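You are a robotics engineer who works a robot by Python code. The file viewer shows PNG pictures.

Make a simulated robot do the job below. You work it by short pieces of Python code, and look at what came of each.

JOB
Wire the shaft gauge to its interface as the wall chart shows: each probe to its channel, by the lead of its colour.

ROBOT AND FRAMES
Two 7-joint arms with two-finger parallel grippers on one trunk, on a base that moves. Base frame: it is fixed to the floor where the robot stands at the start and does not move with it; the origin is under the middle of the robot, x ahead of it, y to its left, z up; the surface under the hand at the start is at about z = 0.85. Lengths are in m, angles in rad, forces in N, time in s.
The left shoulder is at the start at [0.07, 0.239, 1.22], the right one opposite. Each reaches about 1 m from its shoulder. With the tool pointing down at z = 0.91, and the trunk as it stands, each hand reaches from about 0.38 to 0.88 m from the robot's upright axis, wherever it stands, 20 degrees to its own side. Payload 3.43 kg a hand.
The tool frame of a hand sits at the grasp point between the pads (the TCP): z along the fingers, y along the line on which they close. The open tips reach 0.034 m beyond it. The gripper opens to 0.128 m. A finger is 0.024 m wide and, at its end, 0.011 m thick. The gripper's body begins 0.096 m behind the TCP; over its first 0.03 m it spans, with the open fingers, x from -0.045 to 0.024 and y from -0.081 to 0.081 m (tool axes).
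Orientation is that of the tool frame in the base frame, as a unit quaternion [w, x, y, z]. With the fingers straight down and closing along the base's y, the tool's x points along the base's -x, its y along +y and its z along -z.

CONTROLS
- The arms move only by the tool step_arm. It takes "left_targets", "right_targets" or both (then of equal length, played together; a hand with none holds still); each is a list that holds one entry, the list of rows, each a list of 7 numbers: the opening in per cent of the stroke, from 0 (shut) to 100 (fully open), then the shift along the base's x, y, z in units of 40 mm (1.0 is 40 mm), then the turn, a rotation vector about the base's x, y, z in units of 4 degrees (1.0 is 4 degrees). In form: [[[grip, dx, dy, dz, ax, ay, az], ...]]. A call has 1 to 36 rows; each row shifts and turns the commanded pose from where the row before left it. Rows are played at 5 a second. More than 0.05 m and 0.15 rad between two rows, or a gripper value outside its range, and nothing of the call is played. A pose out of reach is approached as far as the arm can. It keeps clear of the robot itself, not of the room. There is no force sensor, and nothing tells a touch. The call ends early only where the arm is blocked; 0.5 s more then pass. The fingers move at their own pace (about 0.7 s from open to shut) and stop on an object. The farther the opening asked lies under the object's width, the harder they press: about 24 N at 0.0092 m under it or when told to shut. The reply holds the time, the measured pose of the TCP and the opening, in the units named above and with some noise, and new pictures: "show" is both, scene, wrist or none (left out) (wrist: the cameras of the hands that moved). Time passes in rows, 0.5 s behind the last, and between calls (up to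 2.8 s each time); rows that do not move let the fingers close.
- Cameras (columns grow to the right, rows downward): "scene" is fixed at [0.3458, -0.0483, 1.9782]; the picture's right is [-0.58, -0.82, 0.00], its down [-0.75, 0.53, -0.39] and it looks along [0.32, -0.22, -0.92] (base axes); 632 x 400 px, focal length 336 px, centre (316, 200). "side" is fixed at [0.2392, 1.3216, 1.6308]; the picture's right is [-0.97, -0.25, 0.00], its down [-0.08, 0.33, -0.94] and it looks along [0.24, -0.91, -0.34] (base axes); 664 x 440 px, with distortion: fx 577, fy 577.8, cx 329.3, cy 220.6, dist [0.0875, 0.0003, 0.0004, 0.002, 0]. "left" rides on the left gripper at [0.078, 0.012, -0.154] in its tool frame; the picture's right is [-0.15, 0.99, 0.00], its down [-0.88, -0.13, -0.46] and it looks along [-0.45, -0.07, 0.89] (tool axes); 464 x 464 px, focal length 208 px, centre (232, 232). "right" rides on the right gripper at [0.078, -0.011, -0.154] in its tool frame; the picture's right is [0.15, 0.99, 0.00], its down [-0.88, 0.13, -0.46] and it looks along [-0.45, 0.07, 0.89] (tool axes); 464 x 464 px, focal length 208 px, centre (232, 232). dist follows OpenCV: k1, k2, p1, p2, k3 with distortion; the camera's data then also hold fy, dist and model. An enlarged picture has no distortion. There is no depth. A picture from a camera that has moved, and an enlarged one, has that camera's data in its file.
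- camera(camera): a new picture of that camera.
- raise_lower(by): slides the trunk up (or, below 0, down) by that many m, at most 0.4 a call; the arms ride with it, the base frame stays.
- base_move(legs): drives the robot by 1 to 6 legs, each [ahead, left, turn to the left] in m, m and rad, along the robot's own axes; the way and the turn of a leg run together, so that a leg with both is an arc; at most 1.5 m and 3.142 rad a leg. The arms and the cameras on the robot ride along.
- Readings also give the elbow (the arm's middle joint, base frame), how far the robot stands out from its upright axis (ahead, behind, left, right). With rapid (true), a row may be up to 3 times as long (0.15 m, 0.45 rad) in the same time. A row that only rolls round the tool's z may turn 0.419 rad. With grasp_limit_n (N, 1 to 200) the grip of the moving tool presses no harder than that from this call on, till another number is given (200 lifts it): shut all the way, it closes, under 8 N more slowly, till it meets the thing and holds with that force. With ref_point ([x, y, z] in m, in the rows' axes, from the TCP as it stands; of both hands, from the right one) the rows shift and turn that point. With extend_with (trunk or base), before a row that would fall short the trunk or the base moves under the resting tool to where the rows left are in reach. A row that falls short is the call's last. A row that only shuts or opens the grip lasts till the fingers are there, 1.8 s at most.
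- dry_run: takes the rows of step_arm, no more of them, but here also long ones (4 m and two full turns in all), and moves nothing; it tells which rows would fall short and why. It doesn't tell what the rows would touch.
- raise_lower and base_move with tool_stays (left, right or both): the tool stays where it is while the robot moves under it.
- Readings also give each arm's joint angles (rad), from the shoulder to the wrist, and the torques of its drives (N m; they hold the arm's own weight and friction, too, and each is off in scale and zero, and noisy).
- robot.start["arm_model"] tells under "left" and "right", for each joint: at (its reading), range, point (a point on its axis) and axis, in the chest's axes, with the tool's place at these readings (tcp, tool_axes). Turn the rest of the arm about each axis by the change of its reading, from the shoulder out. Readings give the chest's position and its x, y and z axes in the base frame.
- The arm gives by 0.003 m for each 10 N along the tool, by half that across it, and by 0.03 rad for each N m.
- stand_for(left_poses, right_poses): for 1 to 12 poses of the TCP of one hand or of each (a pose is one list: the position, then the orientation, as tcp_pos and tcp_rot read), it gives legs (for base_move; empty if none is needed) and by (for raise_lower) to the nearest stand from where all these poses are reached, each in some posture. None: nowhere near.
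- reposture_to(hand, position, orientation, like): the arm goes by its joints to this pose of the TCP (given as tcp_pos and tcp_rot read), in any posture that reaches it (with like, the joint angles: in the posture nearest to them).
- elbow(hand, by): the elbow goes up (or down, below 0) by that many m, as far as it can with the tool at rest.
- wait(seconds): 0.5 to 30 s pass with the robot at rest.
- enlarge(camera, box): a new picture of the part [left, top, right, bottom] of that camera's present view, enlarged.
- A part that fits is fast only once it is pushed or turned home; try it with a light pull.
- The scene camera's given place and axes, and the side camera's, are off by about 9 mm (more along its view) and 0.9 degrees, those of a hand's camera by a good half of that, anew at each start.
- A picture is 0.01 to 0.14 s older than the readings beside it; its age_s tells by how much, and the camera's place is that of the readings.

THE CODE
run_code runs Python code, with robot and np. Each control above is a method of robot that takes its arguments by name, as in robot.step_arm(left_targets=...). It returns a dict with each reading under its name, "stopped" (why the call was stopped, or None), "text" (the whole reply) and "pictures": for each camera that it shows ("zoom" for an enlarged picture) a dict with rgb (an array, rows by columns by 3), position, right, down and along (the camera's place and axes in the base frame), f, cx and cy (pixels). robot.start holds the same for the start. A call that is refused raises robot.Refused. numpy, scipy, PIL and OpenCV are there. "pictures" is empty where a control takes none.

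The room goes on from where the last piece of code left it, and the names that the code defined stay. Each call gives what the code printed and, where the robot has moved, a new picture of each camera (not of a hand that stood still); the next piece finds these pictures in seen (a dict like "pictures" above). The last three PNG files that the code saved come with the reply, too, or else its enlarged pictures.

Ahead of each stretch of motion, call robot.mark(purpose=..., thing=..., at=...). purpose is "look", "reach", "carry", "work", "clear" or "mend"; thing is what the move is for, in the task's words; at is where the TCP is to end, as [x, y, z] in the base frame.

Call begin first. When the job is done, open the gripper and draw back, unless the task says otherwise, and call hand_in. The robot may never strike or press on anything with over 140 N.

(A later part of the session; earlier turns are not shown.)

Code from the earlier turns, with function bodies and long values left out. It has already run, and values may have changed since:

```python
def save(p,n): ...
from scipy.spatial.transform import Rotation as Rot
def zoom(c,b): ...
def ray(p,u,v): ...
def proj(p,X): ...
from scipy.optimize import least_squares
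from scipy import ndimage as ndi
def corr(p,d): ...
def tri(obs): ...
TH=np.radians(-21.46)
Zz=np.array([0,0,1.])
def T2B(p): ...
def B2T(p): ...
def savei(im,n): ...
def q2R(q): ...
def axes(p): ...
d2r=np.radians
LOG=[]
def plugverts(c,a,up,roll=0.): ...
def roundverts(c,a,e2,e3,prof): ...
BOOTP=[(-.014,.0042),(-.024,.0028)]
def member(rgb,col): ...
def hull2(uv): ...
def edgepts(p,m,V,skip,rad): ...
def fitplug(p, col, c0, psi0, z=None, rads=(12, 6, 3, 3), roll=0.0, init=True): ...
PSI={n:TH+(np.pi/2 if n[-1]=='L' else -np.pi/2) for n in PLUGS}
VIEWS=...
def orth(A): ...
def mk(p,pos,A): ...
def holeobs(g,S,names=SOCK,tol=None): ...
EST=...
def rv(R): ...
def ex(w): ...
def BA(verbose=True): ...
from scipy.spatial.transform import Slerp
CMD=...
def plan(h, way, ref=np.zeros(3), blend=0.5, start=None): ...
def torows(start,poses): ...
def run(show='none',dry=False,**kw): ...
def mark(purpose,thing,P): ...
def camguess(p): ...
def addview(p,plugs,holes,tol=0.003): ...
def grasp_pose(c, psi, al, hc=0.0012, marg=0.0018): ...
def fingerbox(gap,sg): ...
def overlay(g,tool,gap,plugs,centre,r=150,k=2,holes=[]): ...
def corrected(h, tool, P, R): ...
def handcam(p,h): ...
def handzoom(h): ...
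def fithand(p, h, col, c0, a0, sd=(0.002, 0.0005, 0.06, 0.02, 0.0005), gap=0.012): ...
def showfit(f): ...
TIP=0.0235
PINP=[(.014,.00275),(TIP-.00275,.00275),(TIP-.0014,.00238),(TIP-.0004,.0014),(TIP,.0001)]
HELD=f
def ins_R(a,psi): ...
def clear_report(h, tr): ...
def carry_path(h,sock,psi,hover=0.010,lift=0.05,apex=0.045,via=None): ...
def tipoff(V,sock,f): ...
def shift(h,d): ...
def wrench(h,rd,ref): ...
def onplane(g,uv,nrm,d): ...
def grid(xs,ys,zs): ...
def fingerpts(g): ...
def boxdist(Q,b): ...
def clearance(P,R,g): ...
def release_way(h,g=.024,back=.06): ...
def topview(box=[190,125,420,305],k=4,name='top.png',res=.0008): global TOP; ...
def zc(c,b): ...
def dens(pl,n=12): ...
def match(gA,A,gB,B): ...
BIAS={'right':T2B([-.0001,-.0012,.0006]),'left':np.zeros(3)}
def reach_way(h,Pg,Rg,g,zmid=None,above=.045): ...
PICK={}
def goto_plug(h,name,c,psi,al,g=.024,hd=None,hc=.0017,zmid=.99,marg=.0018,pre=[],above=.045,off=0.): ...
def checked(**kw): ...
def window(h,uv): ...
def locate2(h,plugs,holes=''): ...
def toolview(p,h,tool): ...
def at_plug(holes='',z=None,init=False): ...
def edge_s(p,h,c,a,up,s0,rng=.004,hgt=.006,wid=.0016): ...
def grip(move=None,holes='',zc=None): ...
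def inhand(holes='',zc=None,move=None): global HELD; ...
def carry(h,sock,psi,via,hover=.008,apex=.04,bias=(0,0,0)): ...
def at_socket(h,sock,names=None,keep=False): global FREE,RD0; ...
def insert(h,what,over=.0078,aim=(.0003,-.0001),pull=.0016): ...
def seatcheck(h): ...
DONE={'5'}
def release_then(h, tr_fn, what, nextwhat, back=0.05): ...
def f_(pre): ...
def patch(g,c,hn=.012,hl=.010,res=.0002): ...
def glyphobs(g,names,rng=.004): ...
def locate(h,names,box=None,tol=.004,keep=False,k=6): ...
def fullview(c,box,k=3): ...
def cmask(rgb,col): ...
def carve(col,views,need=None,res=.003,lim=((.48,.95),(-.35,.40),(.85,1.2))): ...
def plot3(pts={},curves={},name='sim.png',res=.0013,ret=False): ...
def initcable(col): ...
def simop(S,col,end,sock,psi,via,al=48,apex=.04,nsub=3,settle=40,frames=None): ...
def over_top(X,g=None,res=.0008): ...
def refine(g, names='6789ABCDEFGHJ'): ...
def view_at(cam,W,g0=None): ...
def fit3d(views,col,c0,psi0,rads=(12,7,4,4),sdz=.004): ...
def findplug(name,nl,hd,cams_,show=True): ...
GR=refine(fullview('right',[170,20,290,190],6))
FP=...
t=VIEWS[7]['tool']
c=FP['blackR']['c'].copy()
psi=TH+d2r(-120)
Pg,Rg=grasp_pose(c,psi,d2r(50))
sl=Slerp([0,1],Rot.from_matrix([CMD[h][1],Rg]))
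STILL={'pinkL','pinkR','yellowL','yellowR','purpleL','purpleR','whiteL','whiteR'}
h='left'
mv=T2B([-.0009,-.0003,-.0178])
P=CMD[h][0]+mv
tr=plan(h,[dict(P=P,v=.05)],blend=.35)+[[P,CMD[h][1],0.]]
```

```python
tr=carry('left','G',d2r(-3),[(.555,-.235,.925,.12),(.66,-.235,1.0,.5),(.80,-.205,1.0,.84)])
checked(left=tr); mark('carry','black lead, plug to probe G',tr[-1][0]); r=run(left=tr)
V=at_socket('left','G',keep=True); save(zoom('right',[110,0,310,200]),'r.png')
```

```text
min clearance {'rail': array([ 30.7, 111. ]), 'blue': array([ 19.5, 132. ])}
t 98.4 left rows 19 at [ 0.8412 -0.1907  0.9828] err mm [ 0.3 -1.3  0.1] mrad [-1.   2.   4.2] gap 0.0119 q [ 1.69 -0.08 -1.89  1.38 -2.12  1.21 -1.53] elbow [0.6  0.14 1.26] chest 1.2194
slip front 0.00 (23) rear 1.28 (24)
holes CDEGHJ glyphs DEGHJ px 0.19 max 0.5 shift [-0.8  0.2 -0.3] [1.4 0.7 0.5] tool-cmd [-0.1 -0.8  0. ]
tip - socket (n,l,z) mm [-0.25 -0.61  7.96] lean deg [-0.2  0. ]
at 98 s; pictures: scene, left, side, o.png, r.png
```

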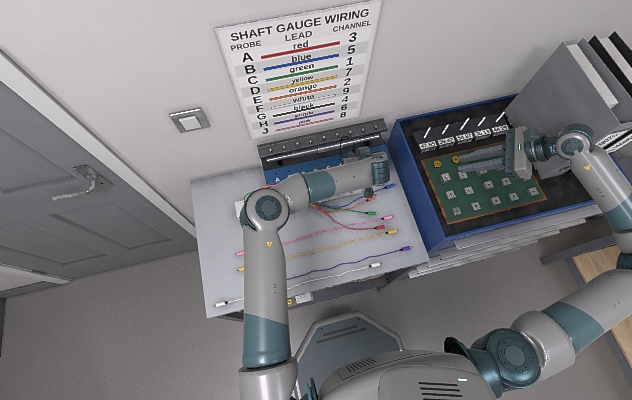

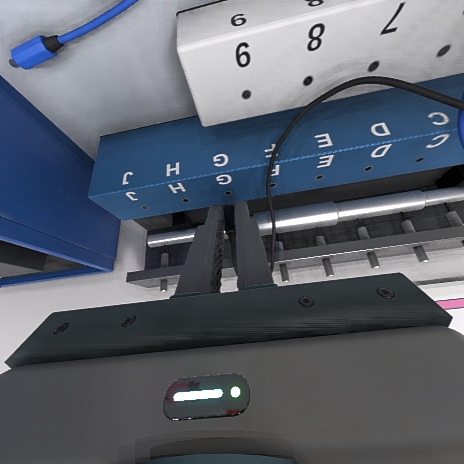

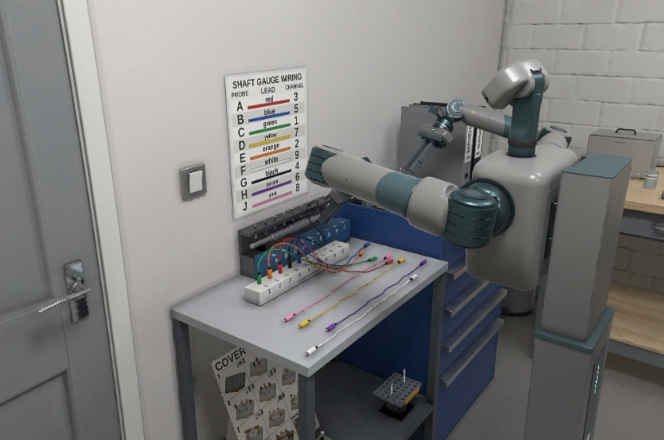

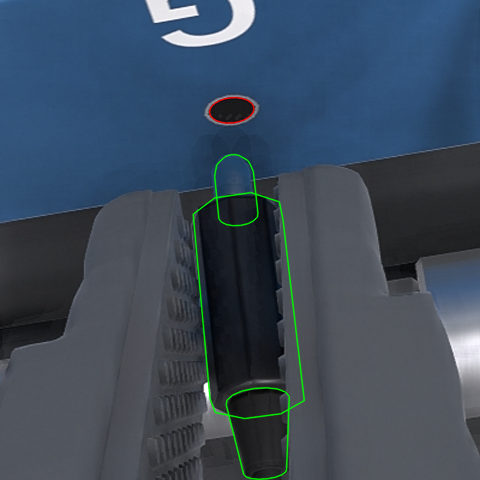

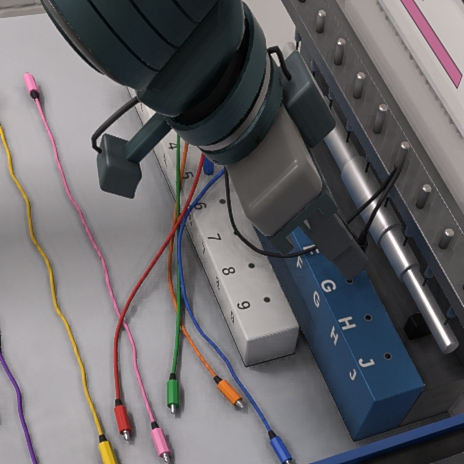

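```python
insert('left','black lead, press plug into probe G and pull lightly',aim=(.0002,.0002))
```

```text
t 100.8 left rows 11 at [ 0.8412 -0.1904  0.9652] err mm [-0.2 -1.8 -1. ] mrad [1.1 0.4 5. ] gap 0.0117 q [ 1.66 -0.09 -1.91  1.37 -2.15  1.2  -1.52] elbow [0.6  0.13 1.25] chest 1.2192
slip front -0.04 (6) rear 1.12 (21) force [0.2 0.5 0.1]
holes DEHJ glyphs EGHJ px 0.18 max 0.5 shift [ 0.1  0.  -0.2] [0.6 0.3 0.3] tool-cmd [-0.2 -1.  -1.5]
tip - socket (n,l,z) mm [  0.19   0.03 -10.  ] lean deg [-0.1  0.1]
lag vs free mm [-0.1 -0.2 -1.5]
at 101 s; pictures: scene, left, side, o.png
```

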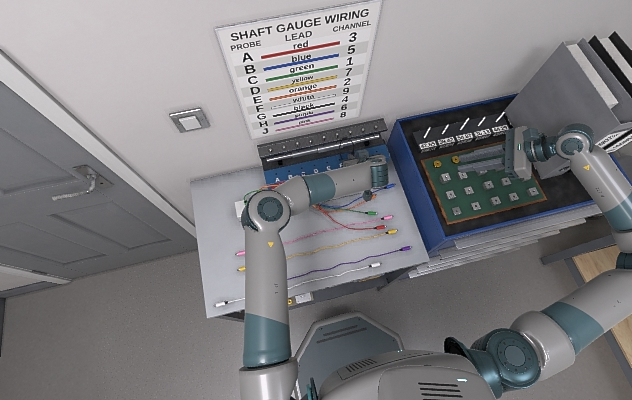

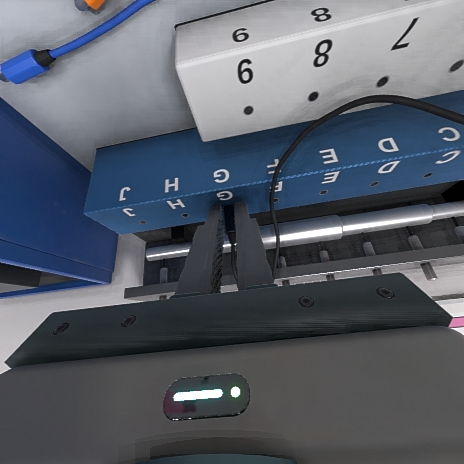

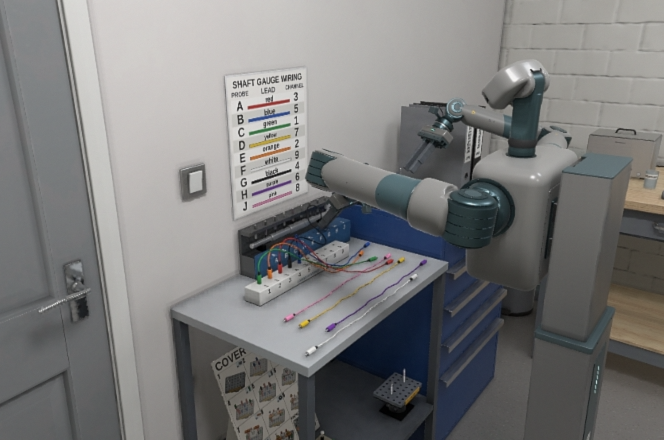

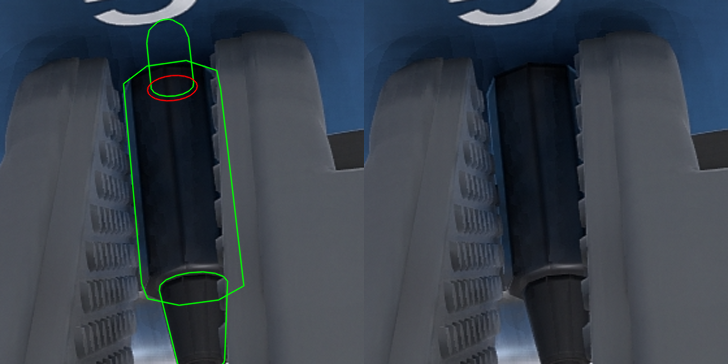

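```python
DONE.add('G'); BIAS['left']=T2B([.0003,-.0003,-.0002])
def flat(f): c=f['c'].copy(); c[2]=EST['zp']; return c
r=release_then('left',lambda pre:goto_plug('left','redR',flat(FP['redR']),FP['redR']['psi'],d2r(50),g=.0208,hc=.0013,off=-.0013,pre=pre,zmid=1.0),'black lead','red lead, right plug',back=.06)
at_plug(); save(zoom('right',[110,0,310,200]),'r.png')
```

```text
clearance {}
t 106.2 left rows 24 at [ 0.6161 -0.2046  0.8817] err mm [ 1.2 -1.1 -0.3] mrad [ 5.5  1.4 -0.3] gap 0.0212 q [ 1.09  0.32 -1.44  1.79 -1.77  0.79 -0.33] elbow [0.55 0.31 1.03] chest 1.2181
marks ['purpleR', 'pinkR', 'yellowR'] res 0.9 shift [ 0.3  2.2 -0.3] [0.1 0.2 0.3] tool-cmd [1.4 0.2 0.1]
plug vs plan [-0.5 -0.2  0. ] 0.1 deg rms 0.67 127
to go [-2.8 -0.7 -0.4]
at 106 s; pictures: scene, left, side, o.png, r.png
```

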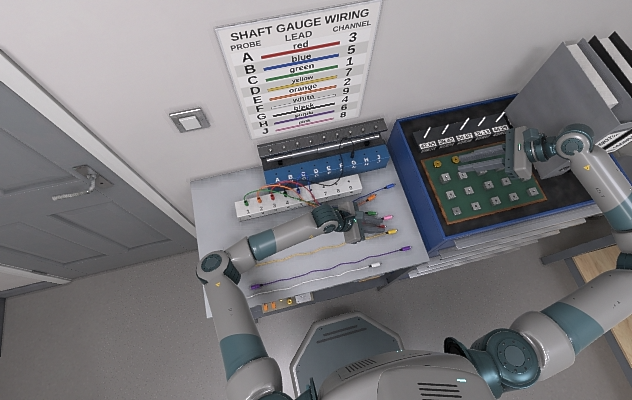

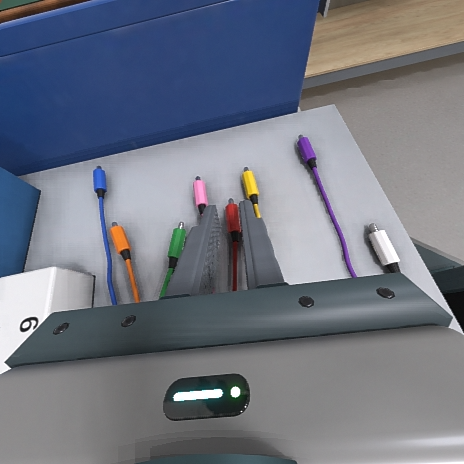

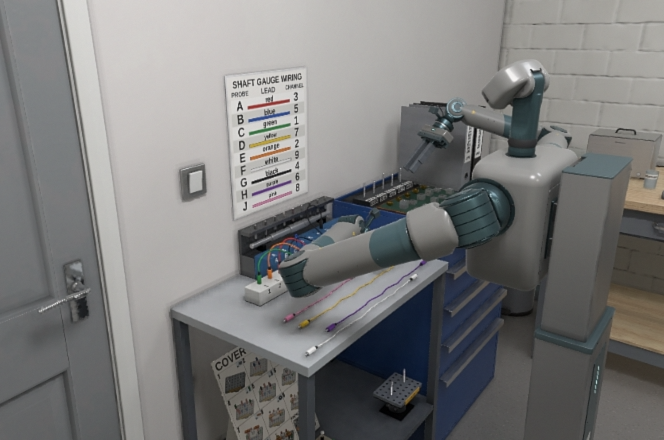

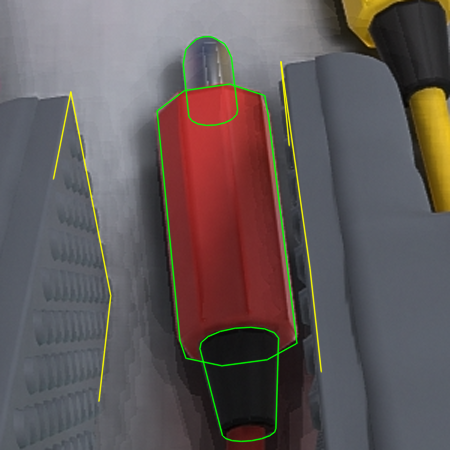

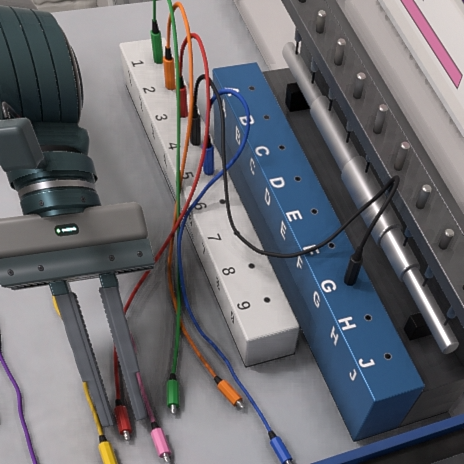

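```python
grip(move=T2B([-.0018,-.0003,-.0003]))
tr=carry('left','A',d2r(-3),[(.608,-.225,.925,.08),(.60,-.08,1.02,.25),(.595,.10,1.04,.42),(.625,.20,1.04,.55),(.70,.085,1.05,.75),(.82,.07,1.015,.9)],bias=(.0003,.0007,0))
checked(left=tr); mark('carry','red lead, plug to probe A',tr[-1][0]); r=run(left=tr)
V=at_socket('left','A'); save(zoom('right',[110,0,310,200]),'r.png')
```

```text
t 106.9 left rows 2 at [ 0.6136 -0.2057  0.8829] err mm [ 0.5 -1.8  1.2] mrad [ 5.5  1.4 -0.3] gap 0.0117 q [ 1.09  0.32 -1.45  1.8  -1.78  0.8  -0.32] elbow [0.55 0.3  1.03] chest 1.2182
marks ['purpleR', 'pinkR', 'yellowR'] res 0.2 shift [ 0.8  1.6 -0.6] [ 0.2 -0.1  0. ] tool-cmd [1.4 0.2 0.1]
front 0.28 (25) rear -0.80 (20) len 28.78
in hand [-5.6  0.  34. ] pitch 49.8 C2 margin 2.7 axis over C1 4.8
min clearance {'rail': array([ 29.8, 113. ]), 'blue': array([ 20.2, 133. ])}
t 112.9 left rows 27 at [0.8432 0.0856 0.9843] err mm [ 1.3 -1.4  1. ] mrad [ 3.   0.1 -3.5] gap 0.0117 q [ 1.51  0.57 -1.63  1.84 -2.33  1.29 -1.8 ] elbow [0.56 0.4  1.2 ] chest 1.2177
slip front -0.08 (19) rear -0.12 (42)
holes ADE glyphs A px 0.11 max 0.2 shift [-0.5  0.2 -0.2] [-0.2  0.   0.5] tool-cmd [ 0.1 -2.1  0.5]
tip - socket (n,l,z) mm [ 0.33 -1.38  8.43] lean deg [-0.1  0.1]
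at 113 s; pictures: scene, left, side, o.png, r.png
```

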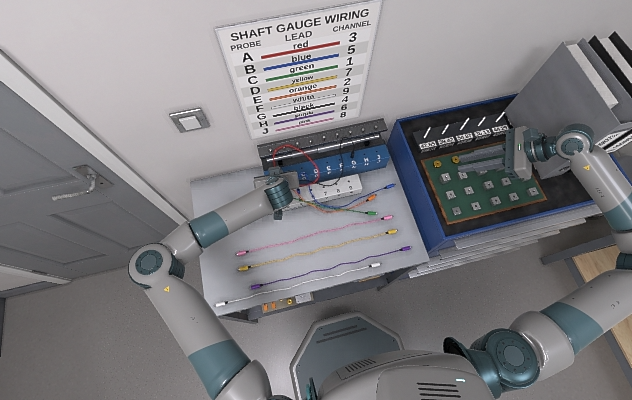

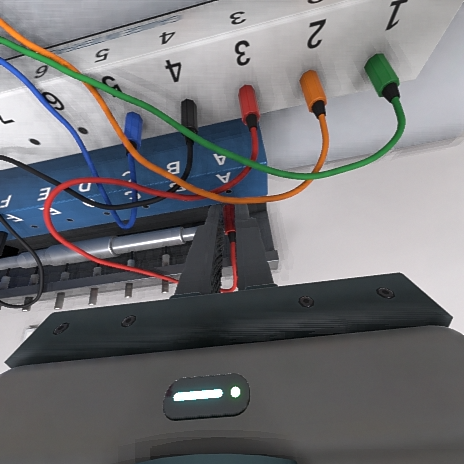

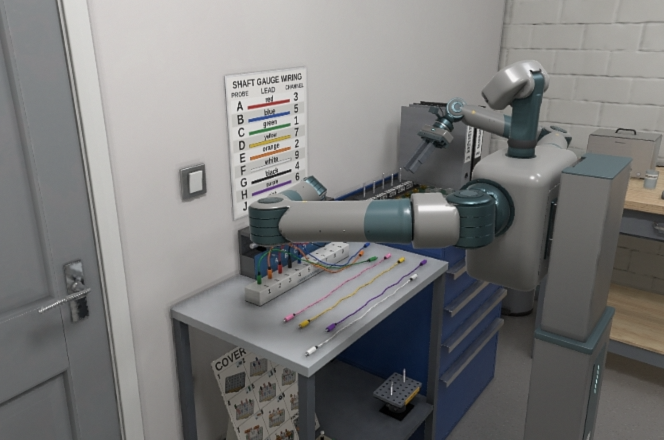

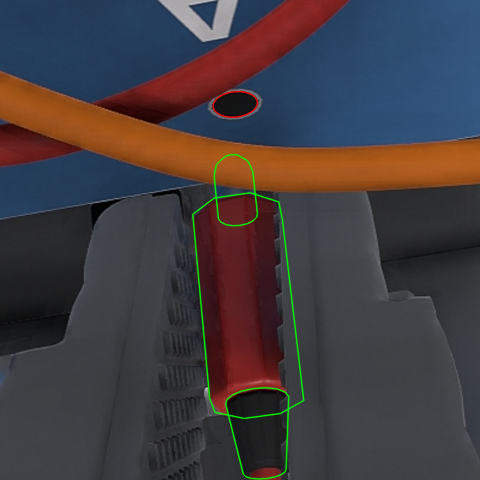

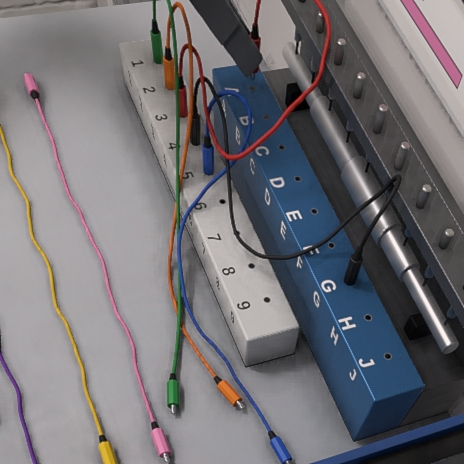

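```python
insert('left','red lead, press plug into probe A and pull lightly',aim=(.0002,0.))
```

```text
t 115.4 left rows 11 at [0.843  0.0862 0.9669] err mm [ 1.2 -2.2  0.5] mrad [ 3.   0.1 -3.5] gap 0.0117 q [ 1.48  0.57 -1.64  1.84 -2.36  1.27 -1.79] elbow [0.56 0.41 1.18] chest 1.2175
slip front 0.00 (15) rear -0.20 (43) force [-2.6  1.3  3.3]
holes E glyphs A px 0.08 max 0.2 shift [-0.4 -0.1 -0.9] [-0.3  0.   0.2] tool-cmd [ 0.4 -2.1 -1.1]
tip - socket (n,l,z) mm [  0.43  -0.02 -10.12] lean deg [-0.1  0.1]
lag vs free mm [ 0.2  0.  -1.6]
at 115 s; pictures: scene, left, side, o.png
```

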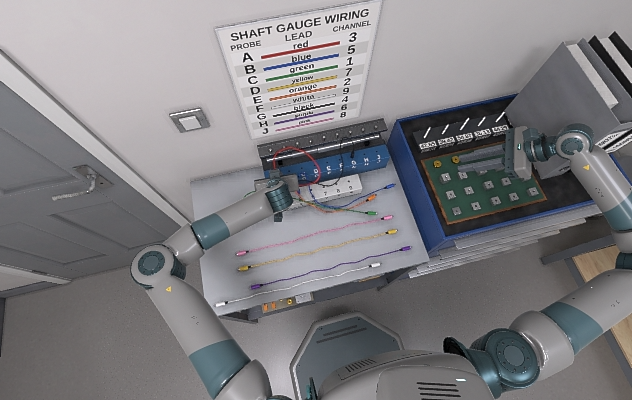

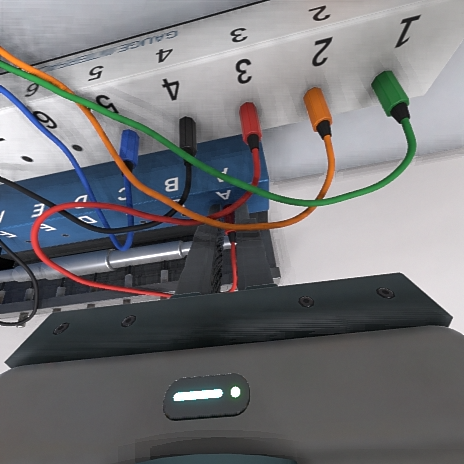

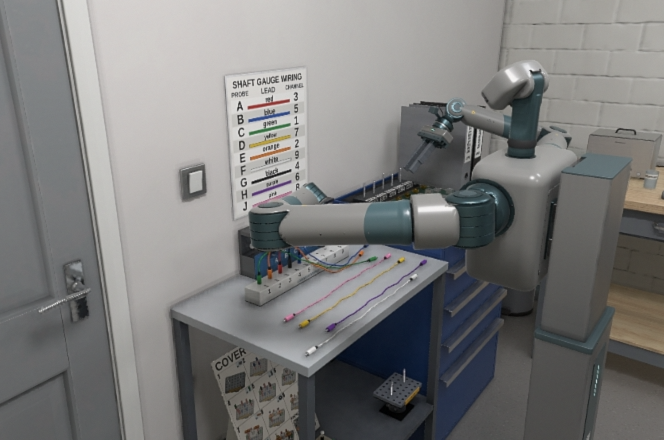

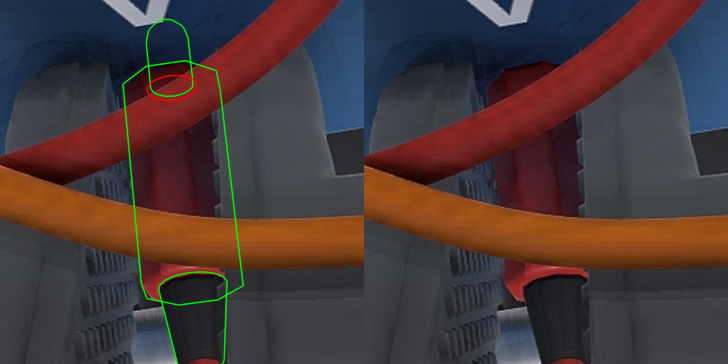

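```python
DONE.add('A'); BIAS['left']=T2B([.001,0,0])
r=release_then('left',lambda pre:goto_plug('left','purpleR',EST['P']['purpleR'],PSI['purpleR'],d2r(50),g=.024,hc=.0013,pre=pre,zmid=1.05,above=.06),'red lead','purple lead, right plug',back=.07)
at_plug()
save(zoom('right',[140,10,270,140]),'r.png'); save(zoom('scene',[265,135,375,215]),'s.png')
```

```text
clearance {}
t 121.5 left rows 26 at [ 0.5177 -0.266   0.8826] err mm [ 0.3 -0.9  0.7] mrad [ 3.2  0.8 -1.2] gap 0.0243 q [ 0.84  0.17 -1.32  2.   -2.25  1.04  0.04] elbow [0.51 0.24 0.94] chest 1.2195
marks ['pinkR', 'yellowR'] res 0.8 shift [ 1.   1.2 -0.5] [ 0.1  0.1 -0. ] tool-cmd [ 1.  -0.   0.7]
plug vs plan [-0.2  0.3  0. ] -0.1 deg rms 0.98 127
to go [-0.1  0.3 -0.8]
at 122 s; pictures: scene, left, side, o.png, r.png, s.png
```

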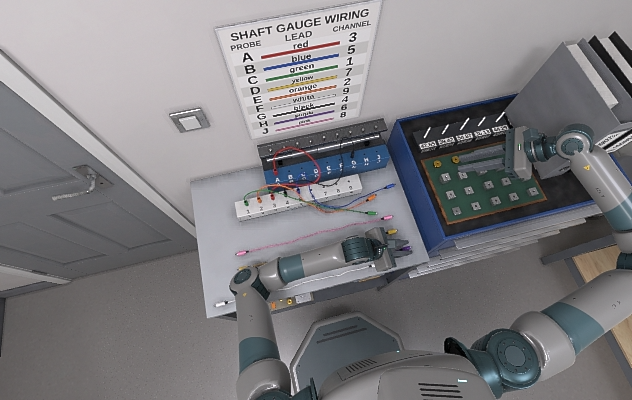

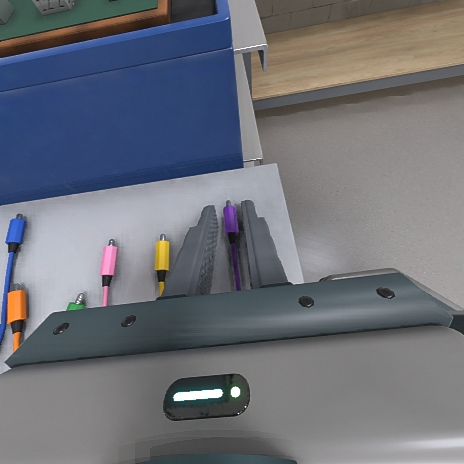

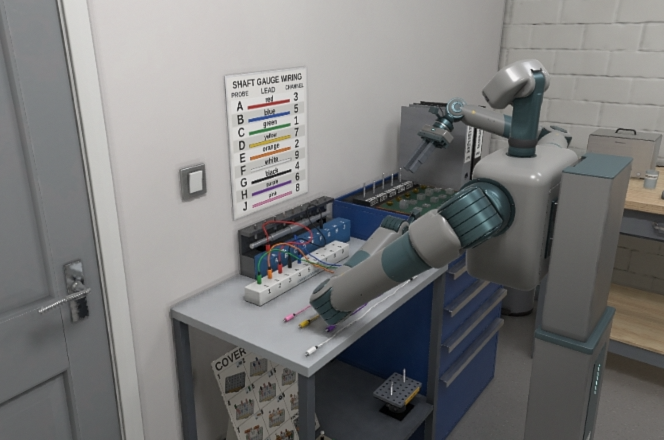

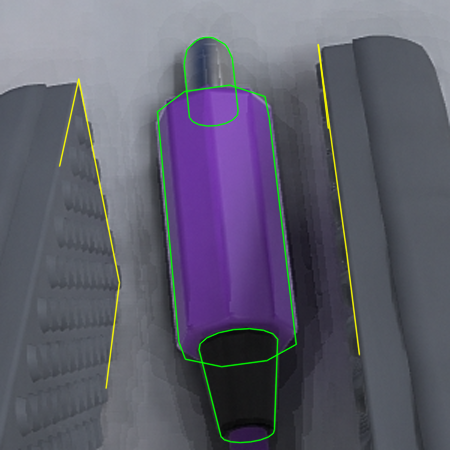

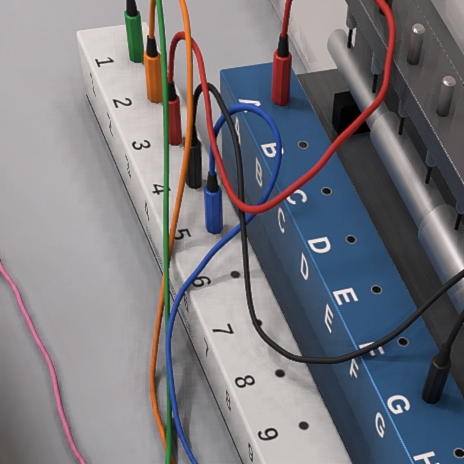

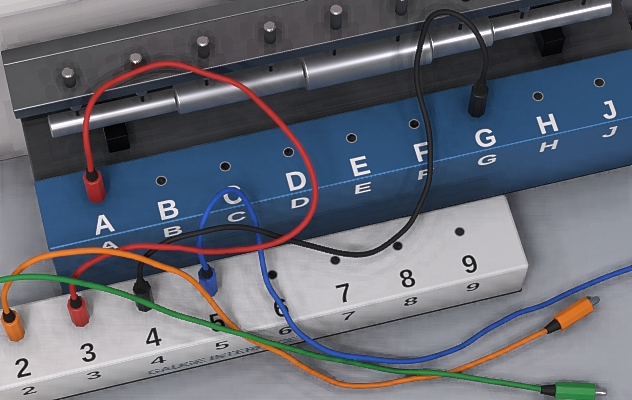

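```python
gr=zc('right',[140,10,270,140]); gr=mk(gr,GR['position'],axes(GR)); gs=zc('scene',[265,135,375,215])
def trace(gA,A,gB,B,n=6):
    A=dens(A,n);B=dens(B,n)
    a=np.array([ray(gA,*p) for p in A]); b=np.array([ray(gB,*p) for p in B]); bl=gB['position']-gA['position']
    cr=np.cross(a[:,None],b[None]); C=np.abs(cr@bl)/np.linalg.norm(cr,axis=2)
    D=np.full(C.shape,1e9); 
    for i in range(len(A)):
        for j in range(len(B)):
            prev=0 if i==0 and j==0 else min(D[i-1,j] if i else 1e9,D[i,j-1] if j else 1e9,D[i-1,j-1] if i and j else 1e9); D[i,j]=prev+C[i,j]+1e-4
    i,j=len(A)-1,len(B)-1; out=[]
    while i or j:
        out.append(B2T(tri([(gA,A[i]),(gB,B[j])])))
        i,j=min([(i-1,j-1),(i-1,j),(i,j-1)],key=lambda t:D[t] if min(t)>=0 else 1e9)
    X=ndi.gaussian_filter1d(np.array(out[::-1]),2,axis=0,mode='nearest'); s=np.r_[0,np.cumsum(np.linalg.norm(np.diff(X,axis=0),axis=1))]
    return np.array([np.interp(np.arange(0,s[-1],.02),s,X[:,k]) for k in range(3)]).T
TR={}
TR['black']=trace(gr,[(195,140),(196,100),(207,88),(225,100),(238,140),(243,200),(246,270),(255,320),(275,350),(310,361),(350,357),(400,338),(435,305),(463,272)],gs,[(143,280),(143,262),(160,242),(190,231),(230,228),(270,233),(310,245),(345,254),(375,253),(400,240),(420,215),(430,180),(428,130),(421,90)])
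TR['blue']=trace(gr,[(212,175),(214,135),(232,110),(255,108),(277,135),(278,170),(262,205),(235,232),(205,258),(182,295),(171,340),(175,400)],gs,[(206,265),(204,220),(218,195),(232,188),(248,200),(258,235),(264,270),(277,305),(297,335),(330,353),(380,359)])
TR['red']=trace(gr,[(172,80),(174,45),(185,36),(200,52),(208,110),(218,165),(232,200),(252,210),(290,190),(330,150),(380,105),(388,60),(387,10)],gs,[(76,285),(85,262),(110,250),(170,247),(230,250),(280,243),(307,225),(315,195),(300,150),(268,110),(230,82),(190,67)])
for c in TR: print(c,np.round(TR[c]*1e3).astype(int).tolist())
```

```text
black [[797, 67, 933], [800, 64, 952], [805, 49, 964], [808, 30, 966], [809, 13, 958], [803, -6, 957], [799, -24, 950], [793, -41, 941], [789, -58, 930], [787, -73, 918], [783, -91, 920], [786, -109, 920], [797, -124, 919], [812, -137, 923], [829, -145, 929], [847, -149, 936], [865, -151, 946], [878, -151, 961]]
blue [[794, 24, 939], [799, 22, 958], [812, 17, 972], [826, 5, 970], [828, -10, 960], [820, -15, 943], [806, -16, 929], [790, -16, 917], [773, -18, 907], [757, -24, 895], [745, -34, 884], [735, -49, 875], [729, -67, 868]]
red [[798, 112, 942], [800, 106, 960], [806, 88, 966], [804, 69, 965], [800, 49, 966], [795, 30, 964], [791, 10, 962], [788, -9, 962], [789, -27, 957], [796, -44, 958], [809, -55, 969], [827, -55, 978], [844, -50, 986], [862, -42, 990], [879, -32, 992], [893, -19, 997], [901, -3, 1006]]
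at 122 s; pictures: 563_zoom.png, 564_zoom.png
```

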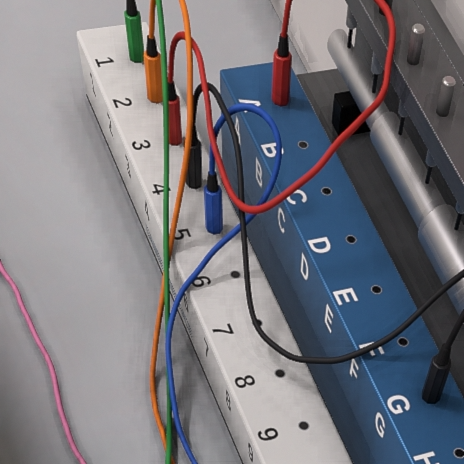

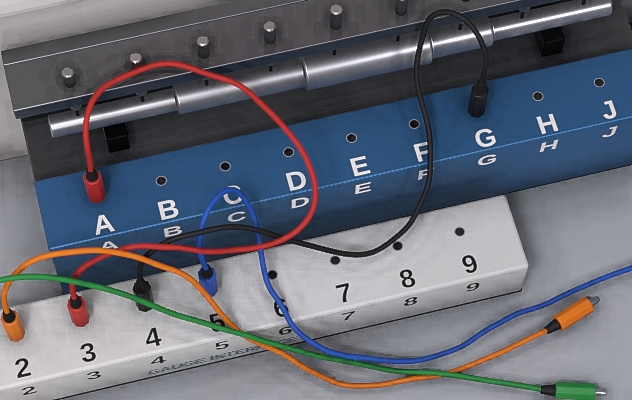

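```python
grip(move=T2B([0,.0003,-.0007]))
def carry2(h,psi,via,vlast=.08):
    # via: (n,l,z of pin tip, share of the turn[, speed])
    tip=HELD['c']+HELD['a']*TIP; P,R,_=CMD[h]; t0=P+R@tip; Ri=ins_R(HELD['a'],psi); sl=Slerp([0,1],Rot.from_matrix([R,Ri]))
    way=[dict(P=t0+[0,0,.015],v=.1)]+[dict(P=T2B(v[:3]),R=sl(v[3]).as_matrix(),v=v[4] if len(v)>4 else .2) for v in via]
    tr=plan(h,way,ref=tip); m={}
    for p,R,g in tr:
        for k,v in clearance(p,R,.012).items(): m[k]=np.minimum(m.get(k,v),v)
    print('min clearance',m); return tr
def tipmove(h,pts,v=.05,blend=.3):
    # pin tip through bench points, by the last seen offset
    P,R,_=CMD[h]; now=EST['S'][HELD['sock']]+T2B(HELD['d'])
    return plan(h,[dict(P=P+(EST['S'][HELD['sock']]+T2B(p[:3])-now),v=p[3] if len(p)>3 else v) for p in pts],blend=blend)
tr=carry2('left',0.,[(.53,-.27,.92,.12),(.61,-.16,.965,.55),(.715,-.06,.94,.93),(.762,-.047,.905,1.,.09)])
checked(left=tr); mark('carry','purple lead, plug to channel 6',tr[-1][0]); r=run(left=tr)
V=at_socket('left','6'); save(zoom('left',[130,110,330,310]),'l.png'); save(zoom('right',[140,10,270,140]),'r.png')
```

```text
t 122.2 left rows 2 at [ 0.5177 -0.2666  0.8825] err mm [ 0.3 -1.7  1.3] mrad [-1.   2.6 -2.6] gap 0.0115 q [ 0.84  0.17 -1.32  1.99 -2.25  1.04  0.04] elbow [0.51 0.24 0.94] chest 1.2196
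marks ['pinkR', 'yellowR'] res 0.9 shift [ 1.4  1.2 -0.3] [ 0.   0.1 -0. ] tool-cmd [ 1.  -1.   1.1]
front -0.08 (12) rear -0.72 (20) len 28.34
in hand [-6.7  0.  33.2] pitch 50.1 C2 margin 1.4 axis over C1 4.4
min clearance {'white': array([ 22.6, 151. ])}
t 126.8 left rows 21 at [ 0.7346 -0.0491  0.9502] err mm [-1.  -2.1  0.6] mrad [-0.9 -0.5 -0.5] gap 0.0115 q [ 1.59  0.26 -1.84  1.99 -2.35  1.49 -1.28] elbow [0.6  0.28 1.22] chest 1.2191
slip front -0.08 (26) rear -0.20 (37)
holes 689 glyphs 4789 px 0.19 max 0.4 shift [-0.7  0.4 -0.3] [-0.2  0.3  0.5] tool-cmd [-1.1 -1.2  0.9]
tip - socket (n,l,z) mm [-32.89 -26.1   11.4 ] lean deg [-0.1 -0.1]
at 127 s; pictures: scene, left, side, o.png, l.png, r.png
```

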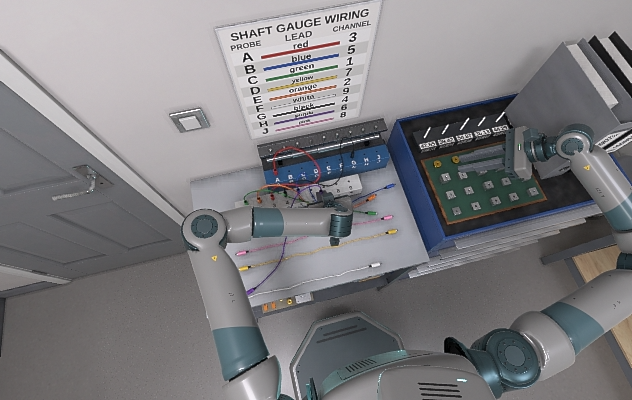

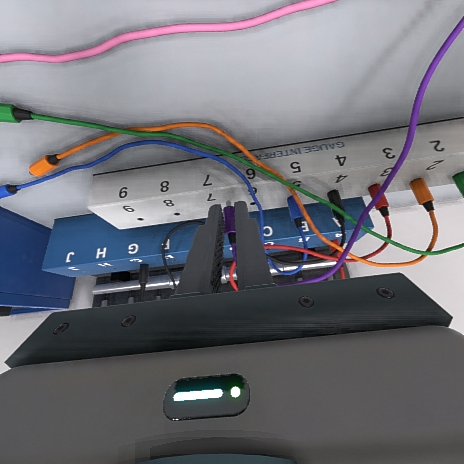

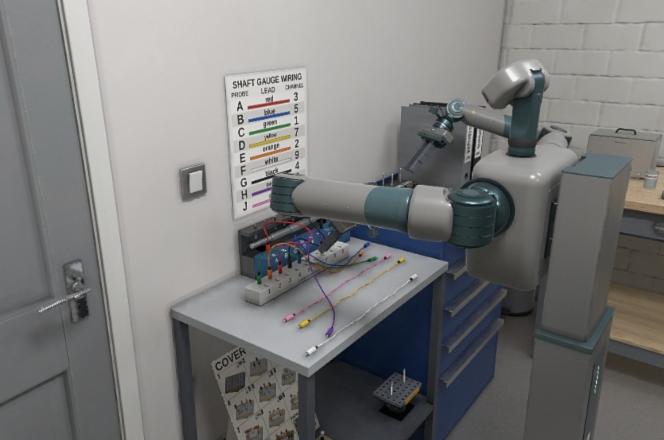

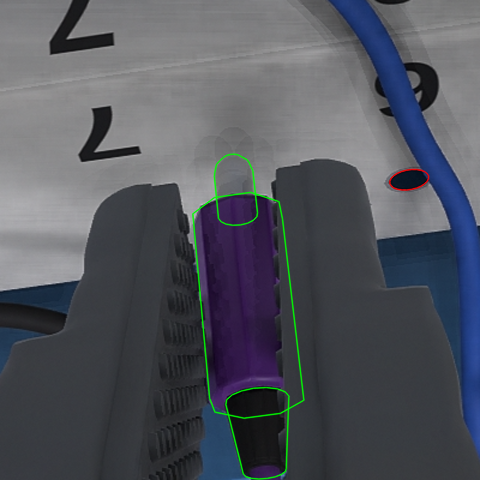

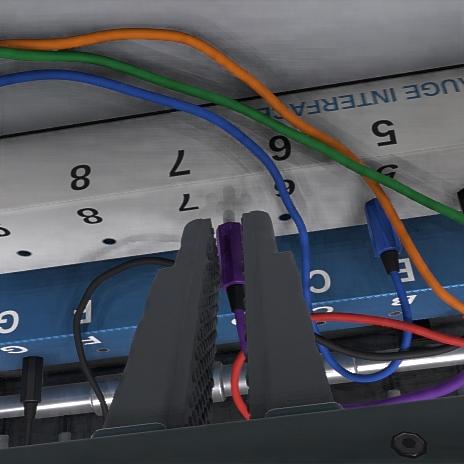

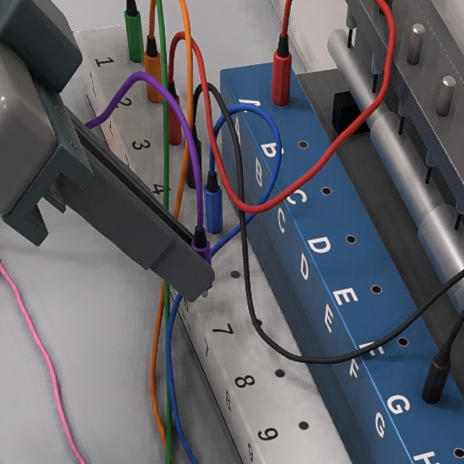

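```python
tr=tipmove('left',[(-.015,-.026,.0035),(.012,-.024,.003),(.012,.009,.003),(.0004,0,.0045)],v=.05,blend=.25)
mark('carry','purple lead, plug to channel 6 past the blue lead',tr[-1][0]); r=run(left=tr)
V=at_socket('left','6'); save(zoom('left',[150,130,310,290]),'l.png'); save(zoom('right',[160,40,250,130]),'r.png')
```

```text
t 129.7 left rows 11 at [ 0.7697 -0.0228  0.943 ] err mm [ 0.8 -1.9  0.3] mrad [-0.9 -0.5 -0.5] gap 0.0115 q [ 1.58  0.32 -1.85  1.93 -2.37  1.4  -1.36] elbow [0.6  0.3  1.22] chest 1.2191
slip front -0.08 (20) rear -0.16 (41)
holes 6789 glyphs 34789 px 0.13 max 0.3 shift [-0.6  0.6  0.5] [-0.2  0.3  1.3] tool-cmd [-0.  -1.3  1. ]
tip - socket (n,l,z) mm [ 1.51 -0.03  4.6 ] lean deg [-0.1 -0. ]
at 130 s; pictures: scene, left, side, o.png, l.png, r.png
```

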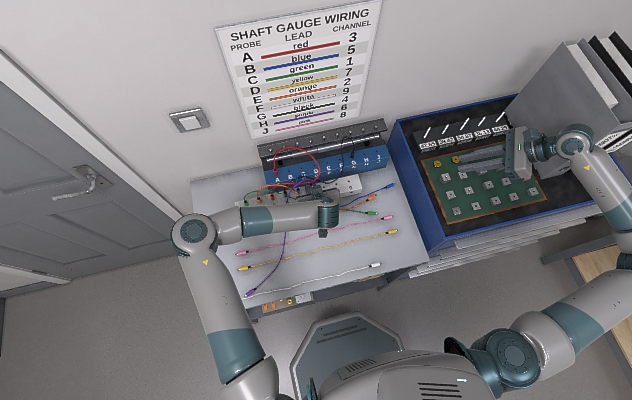

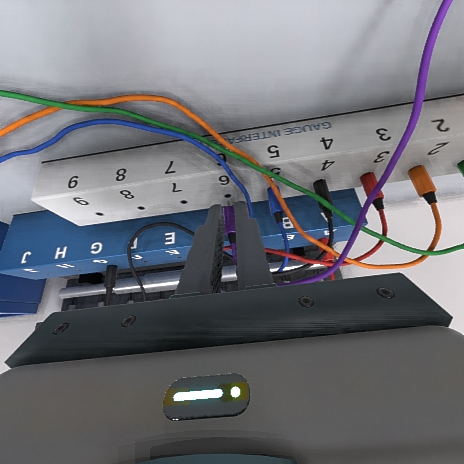

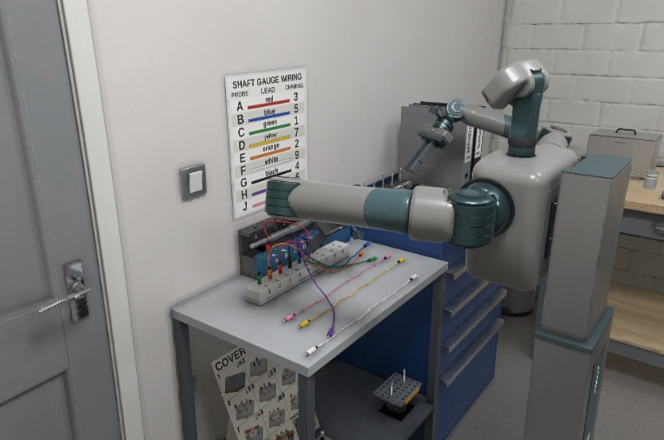

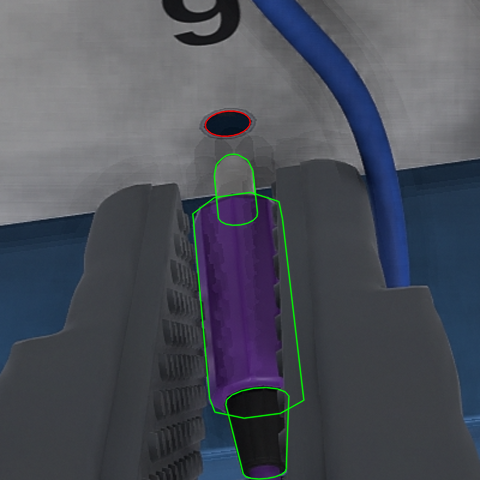

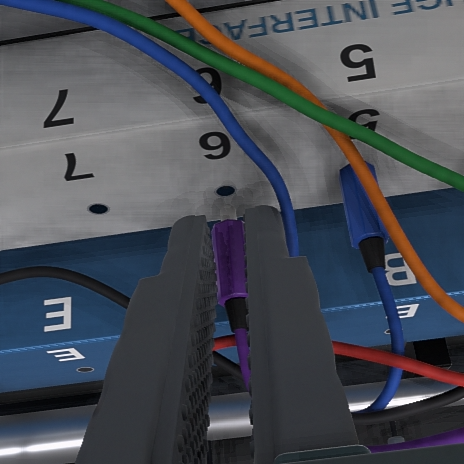

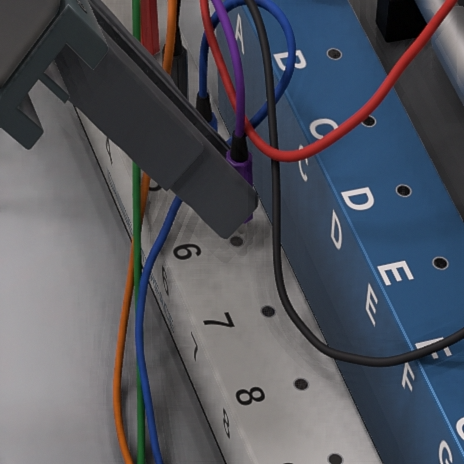

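```python
insert('left','purple lead, press plug into channel 6 and pull lightly',aim=(.0002,0.))
topview(box=[200,150,420,310],k=4,res=.001)
```

```text
t 131.9 left rows 10 at [ 0.7677 -0.0235  0.9294] err mm [ 0.2 -2.6 -0.2] mrad [-4.6 -5.1  0.2] gap 0.0114 q [ 1.56  0.31 -1.86  1.92 -2.4   1.4  -1.35] elbow [0.6  0.3  1.21] chest 1.2189
slip front 0.20 (13) rear -0.48 (43) force [-0.3 -0.4 -1.9]
holes 789 glyphs 3478 px 0.15 max 0.3 shift [-0.5  0.8 -0. ] [2.  0.3 1.2] tool-cmd [-0.4 -1.5 -0.1]
tip - socket (n,l,z) mm [-0.04 -0.3  -9.51] lean deg [ 0.1 -0.1]
lag vs free mm [-0.4 -0.2 -1.1]
at 132 s; pictures: scene, left, side, o.png, top.png
```

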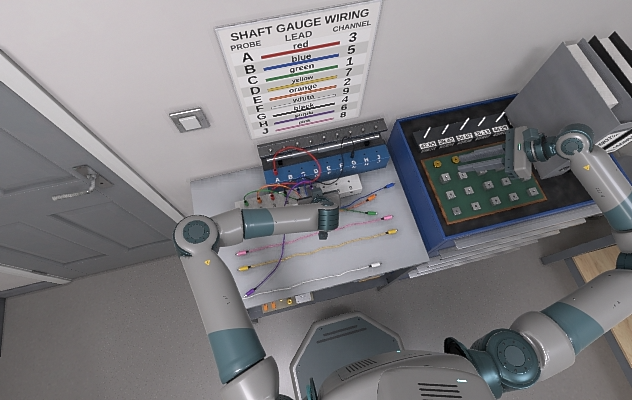

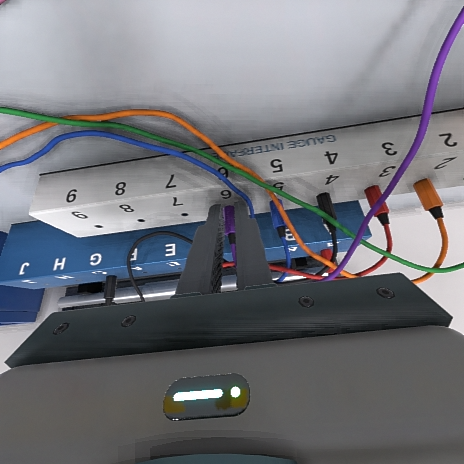

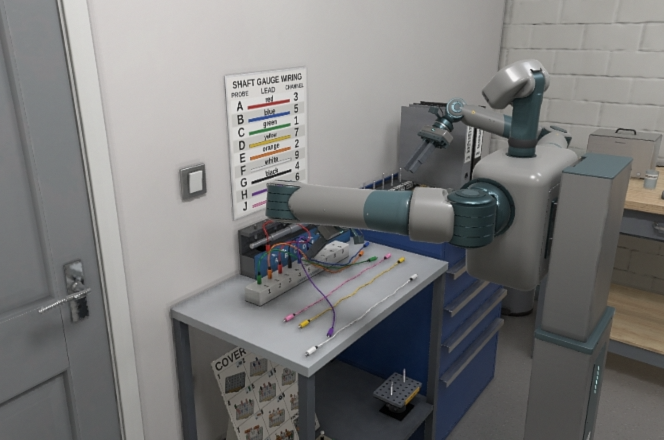

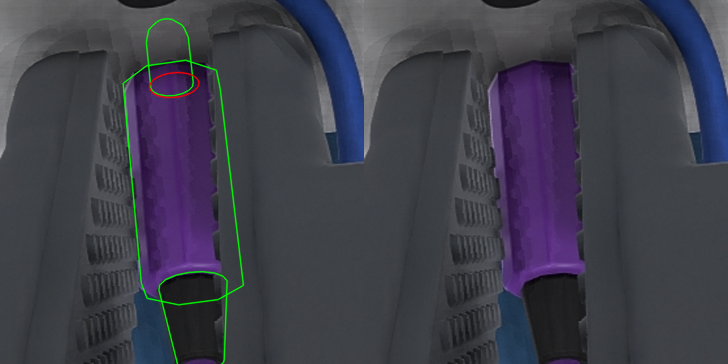

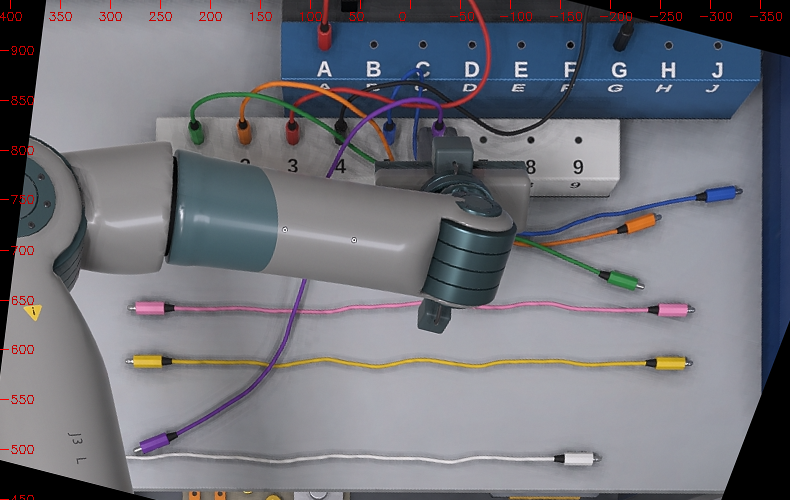

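```python
DONE.add('6'); STILL-={'purpleL'}; BIAS['left']=T2B([.001,-.0003,.0004])
r=release_then('left',lambda pre:goto_plug('left','yellowR',EST['P']['yellowR'],PSI['yellowR'],d2r(49),g=.024,hc=.0011,marg=.0021,pre=pre,zmid=1.0),'purple lead','yellow lead, right plug',back=.06)
at_plug(); save(zoom('right',[140,10,270,140]),'r.png')
```

```text
clearance {}
t 137.4 left rows 24 at [ 0.5856 -0.24    0.8824] err mm [-0.2 -2.2  1. ] mrad [ 3.9  0.5 -3.5] gap 0.0241 q [ 0.95  0.23 -1.32  1.87 -2.06  0.96 -0.11] elbow [0.53 0.27 0.98] chest 1.218
marks ['pinkR'] res 0.4 shift [ 0.9  1.8 -0.3] [0.1 0.  0.2] tool-cmd [ 0.6 -0.9  1. ]
plug vs plan [-0.2  0.1  0. ] -0.2 deg rms 0.94 128
to go [ 0.2  0.7 -0.5]
at 137 s; pictures: scene, left, side, o.png, r.png
```

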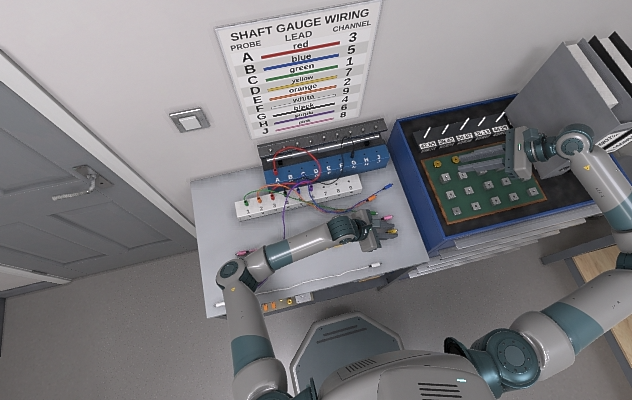

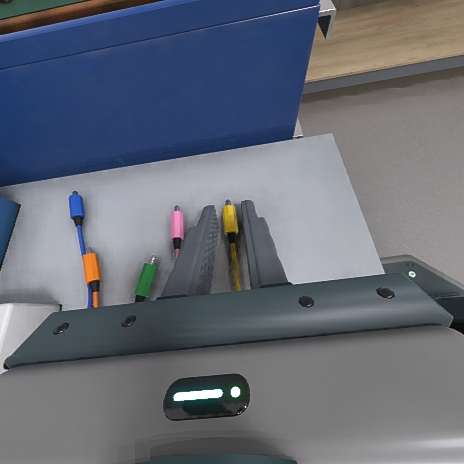

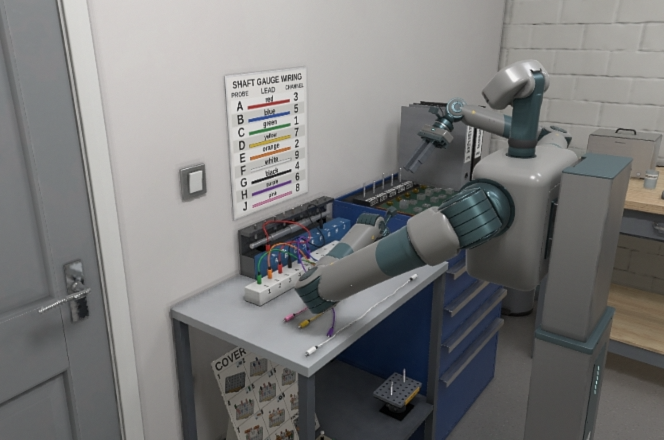

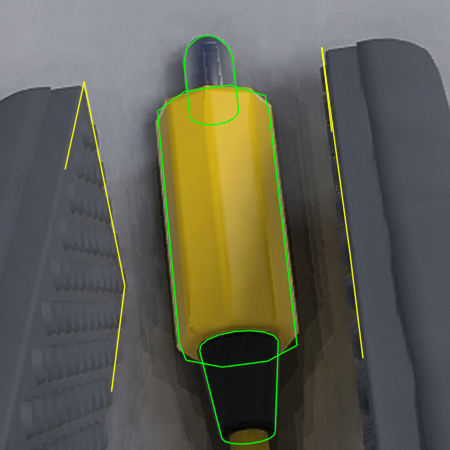

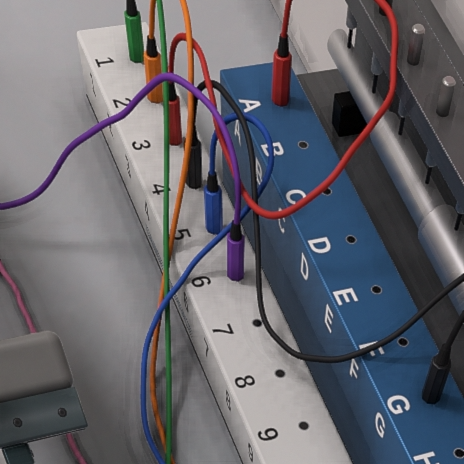

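```python
grip(move=T2B([0,.0006,-.0005]))
s7=B2T(EST['S']['7']); b=np.array([.0003,.0013,-.0009])
tr=carry2('left',0.,[(.595,-.255,.915,.12),(.665,-.175,.955,.55),(.735,-.085,.93,.93),(*(s7+b+[-.028,0,.007]),1.,.09),(*(s7+b+[.014,0,.0045]),1.,.06),(*(s7+b+[0,0,.0045]),1.,.04)])
checked(left=tr); mark('carry','yellow lead, plug to channel 7',tr[-1][0]); r=run(left=tr)
V=at_socket('left','7'); save(zoom('right',[170,55,260,145]),'r.png')
```

```text
t 138.0 left rows 2 at [ 0.5857 -0.2398  0.8821] err mm [-0.  -2.7  1.2] mrad [ 1.8  0.7 -1.8] gap 0.0112 q [ 0.95  0.23 -1.32  1.87 -2.06  0.96 -0.11] elbow [0.53 0.27 0.98] chest 1.218
marks ['pinkR'] res 0.4 shift [ 0.9  1.9 -0.3] [0.1 0.  0.2] tool-cmd [ 0.7 -1.2  1.2]
front -0.08 (35) rear -1.28 (37) len 28.90
in hand [-5.9  0.  33.5] pitch 48.9 C2 margin 1.9 axis over C1 4.7
min clearance {'white': array([ 15., 122.]), 'blue': array([ 28.7, 146. ])}
t 143.6 left rows 26 at [ 0.7682 -0.0682  0.9436] err mm [ 0.9 -1.4  0.6] mrad [ 3.  -0.1 -0.3] gap 0.0117 q [ 1.62  0.2  -1.9   1.86 -2.35  1.39 -1.29] elbow [0.6  0.25 1.23] chest 1.2194
slip front 0.12 (17) rear 0.28 (62)
holes 789 glyphs 4789 px 0.13 max 0.3 shift [-0.5 -0.2 -0.2] [ 1.1  0.2 -0.5] tool-cmd [ 0.4 -1.4  0.8]
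tip - socket (n,l,z) mm [0.64 0.01 4.38] lean deg [-0.1  0.1]
at 144 s; pictures: scene, left, side, o.png, r.png
```

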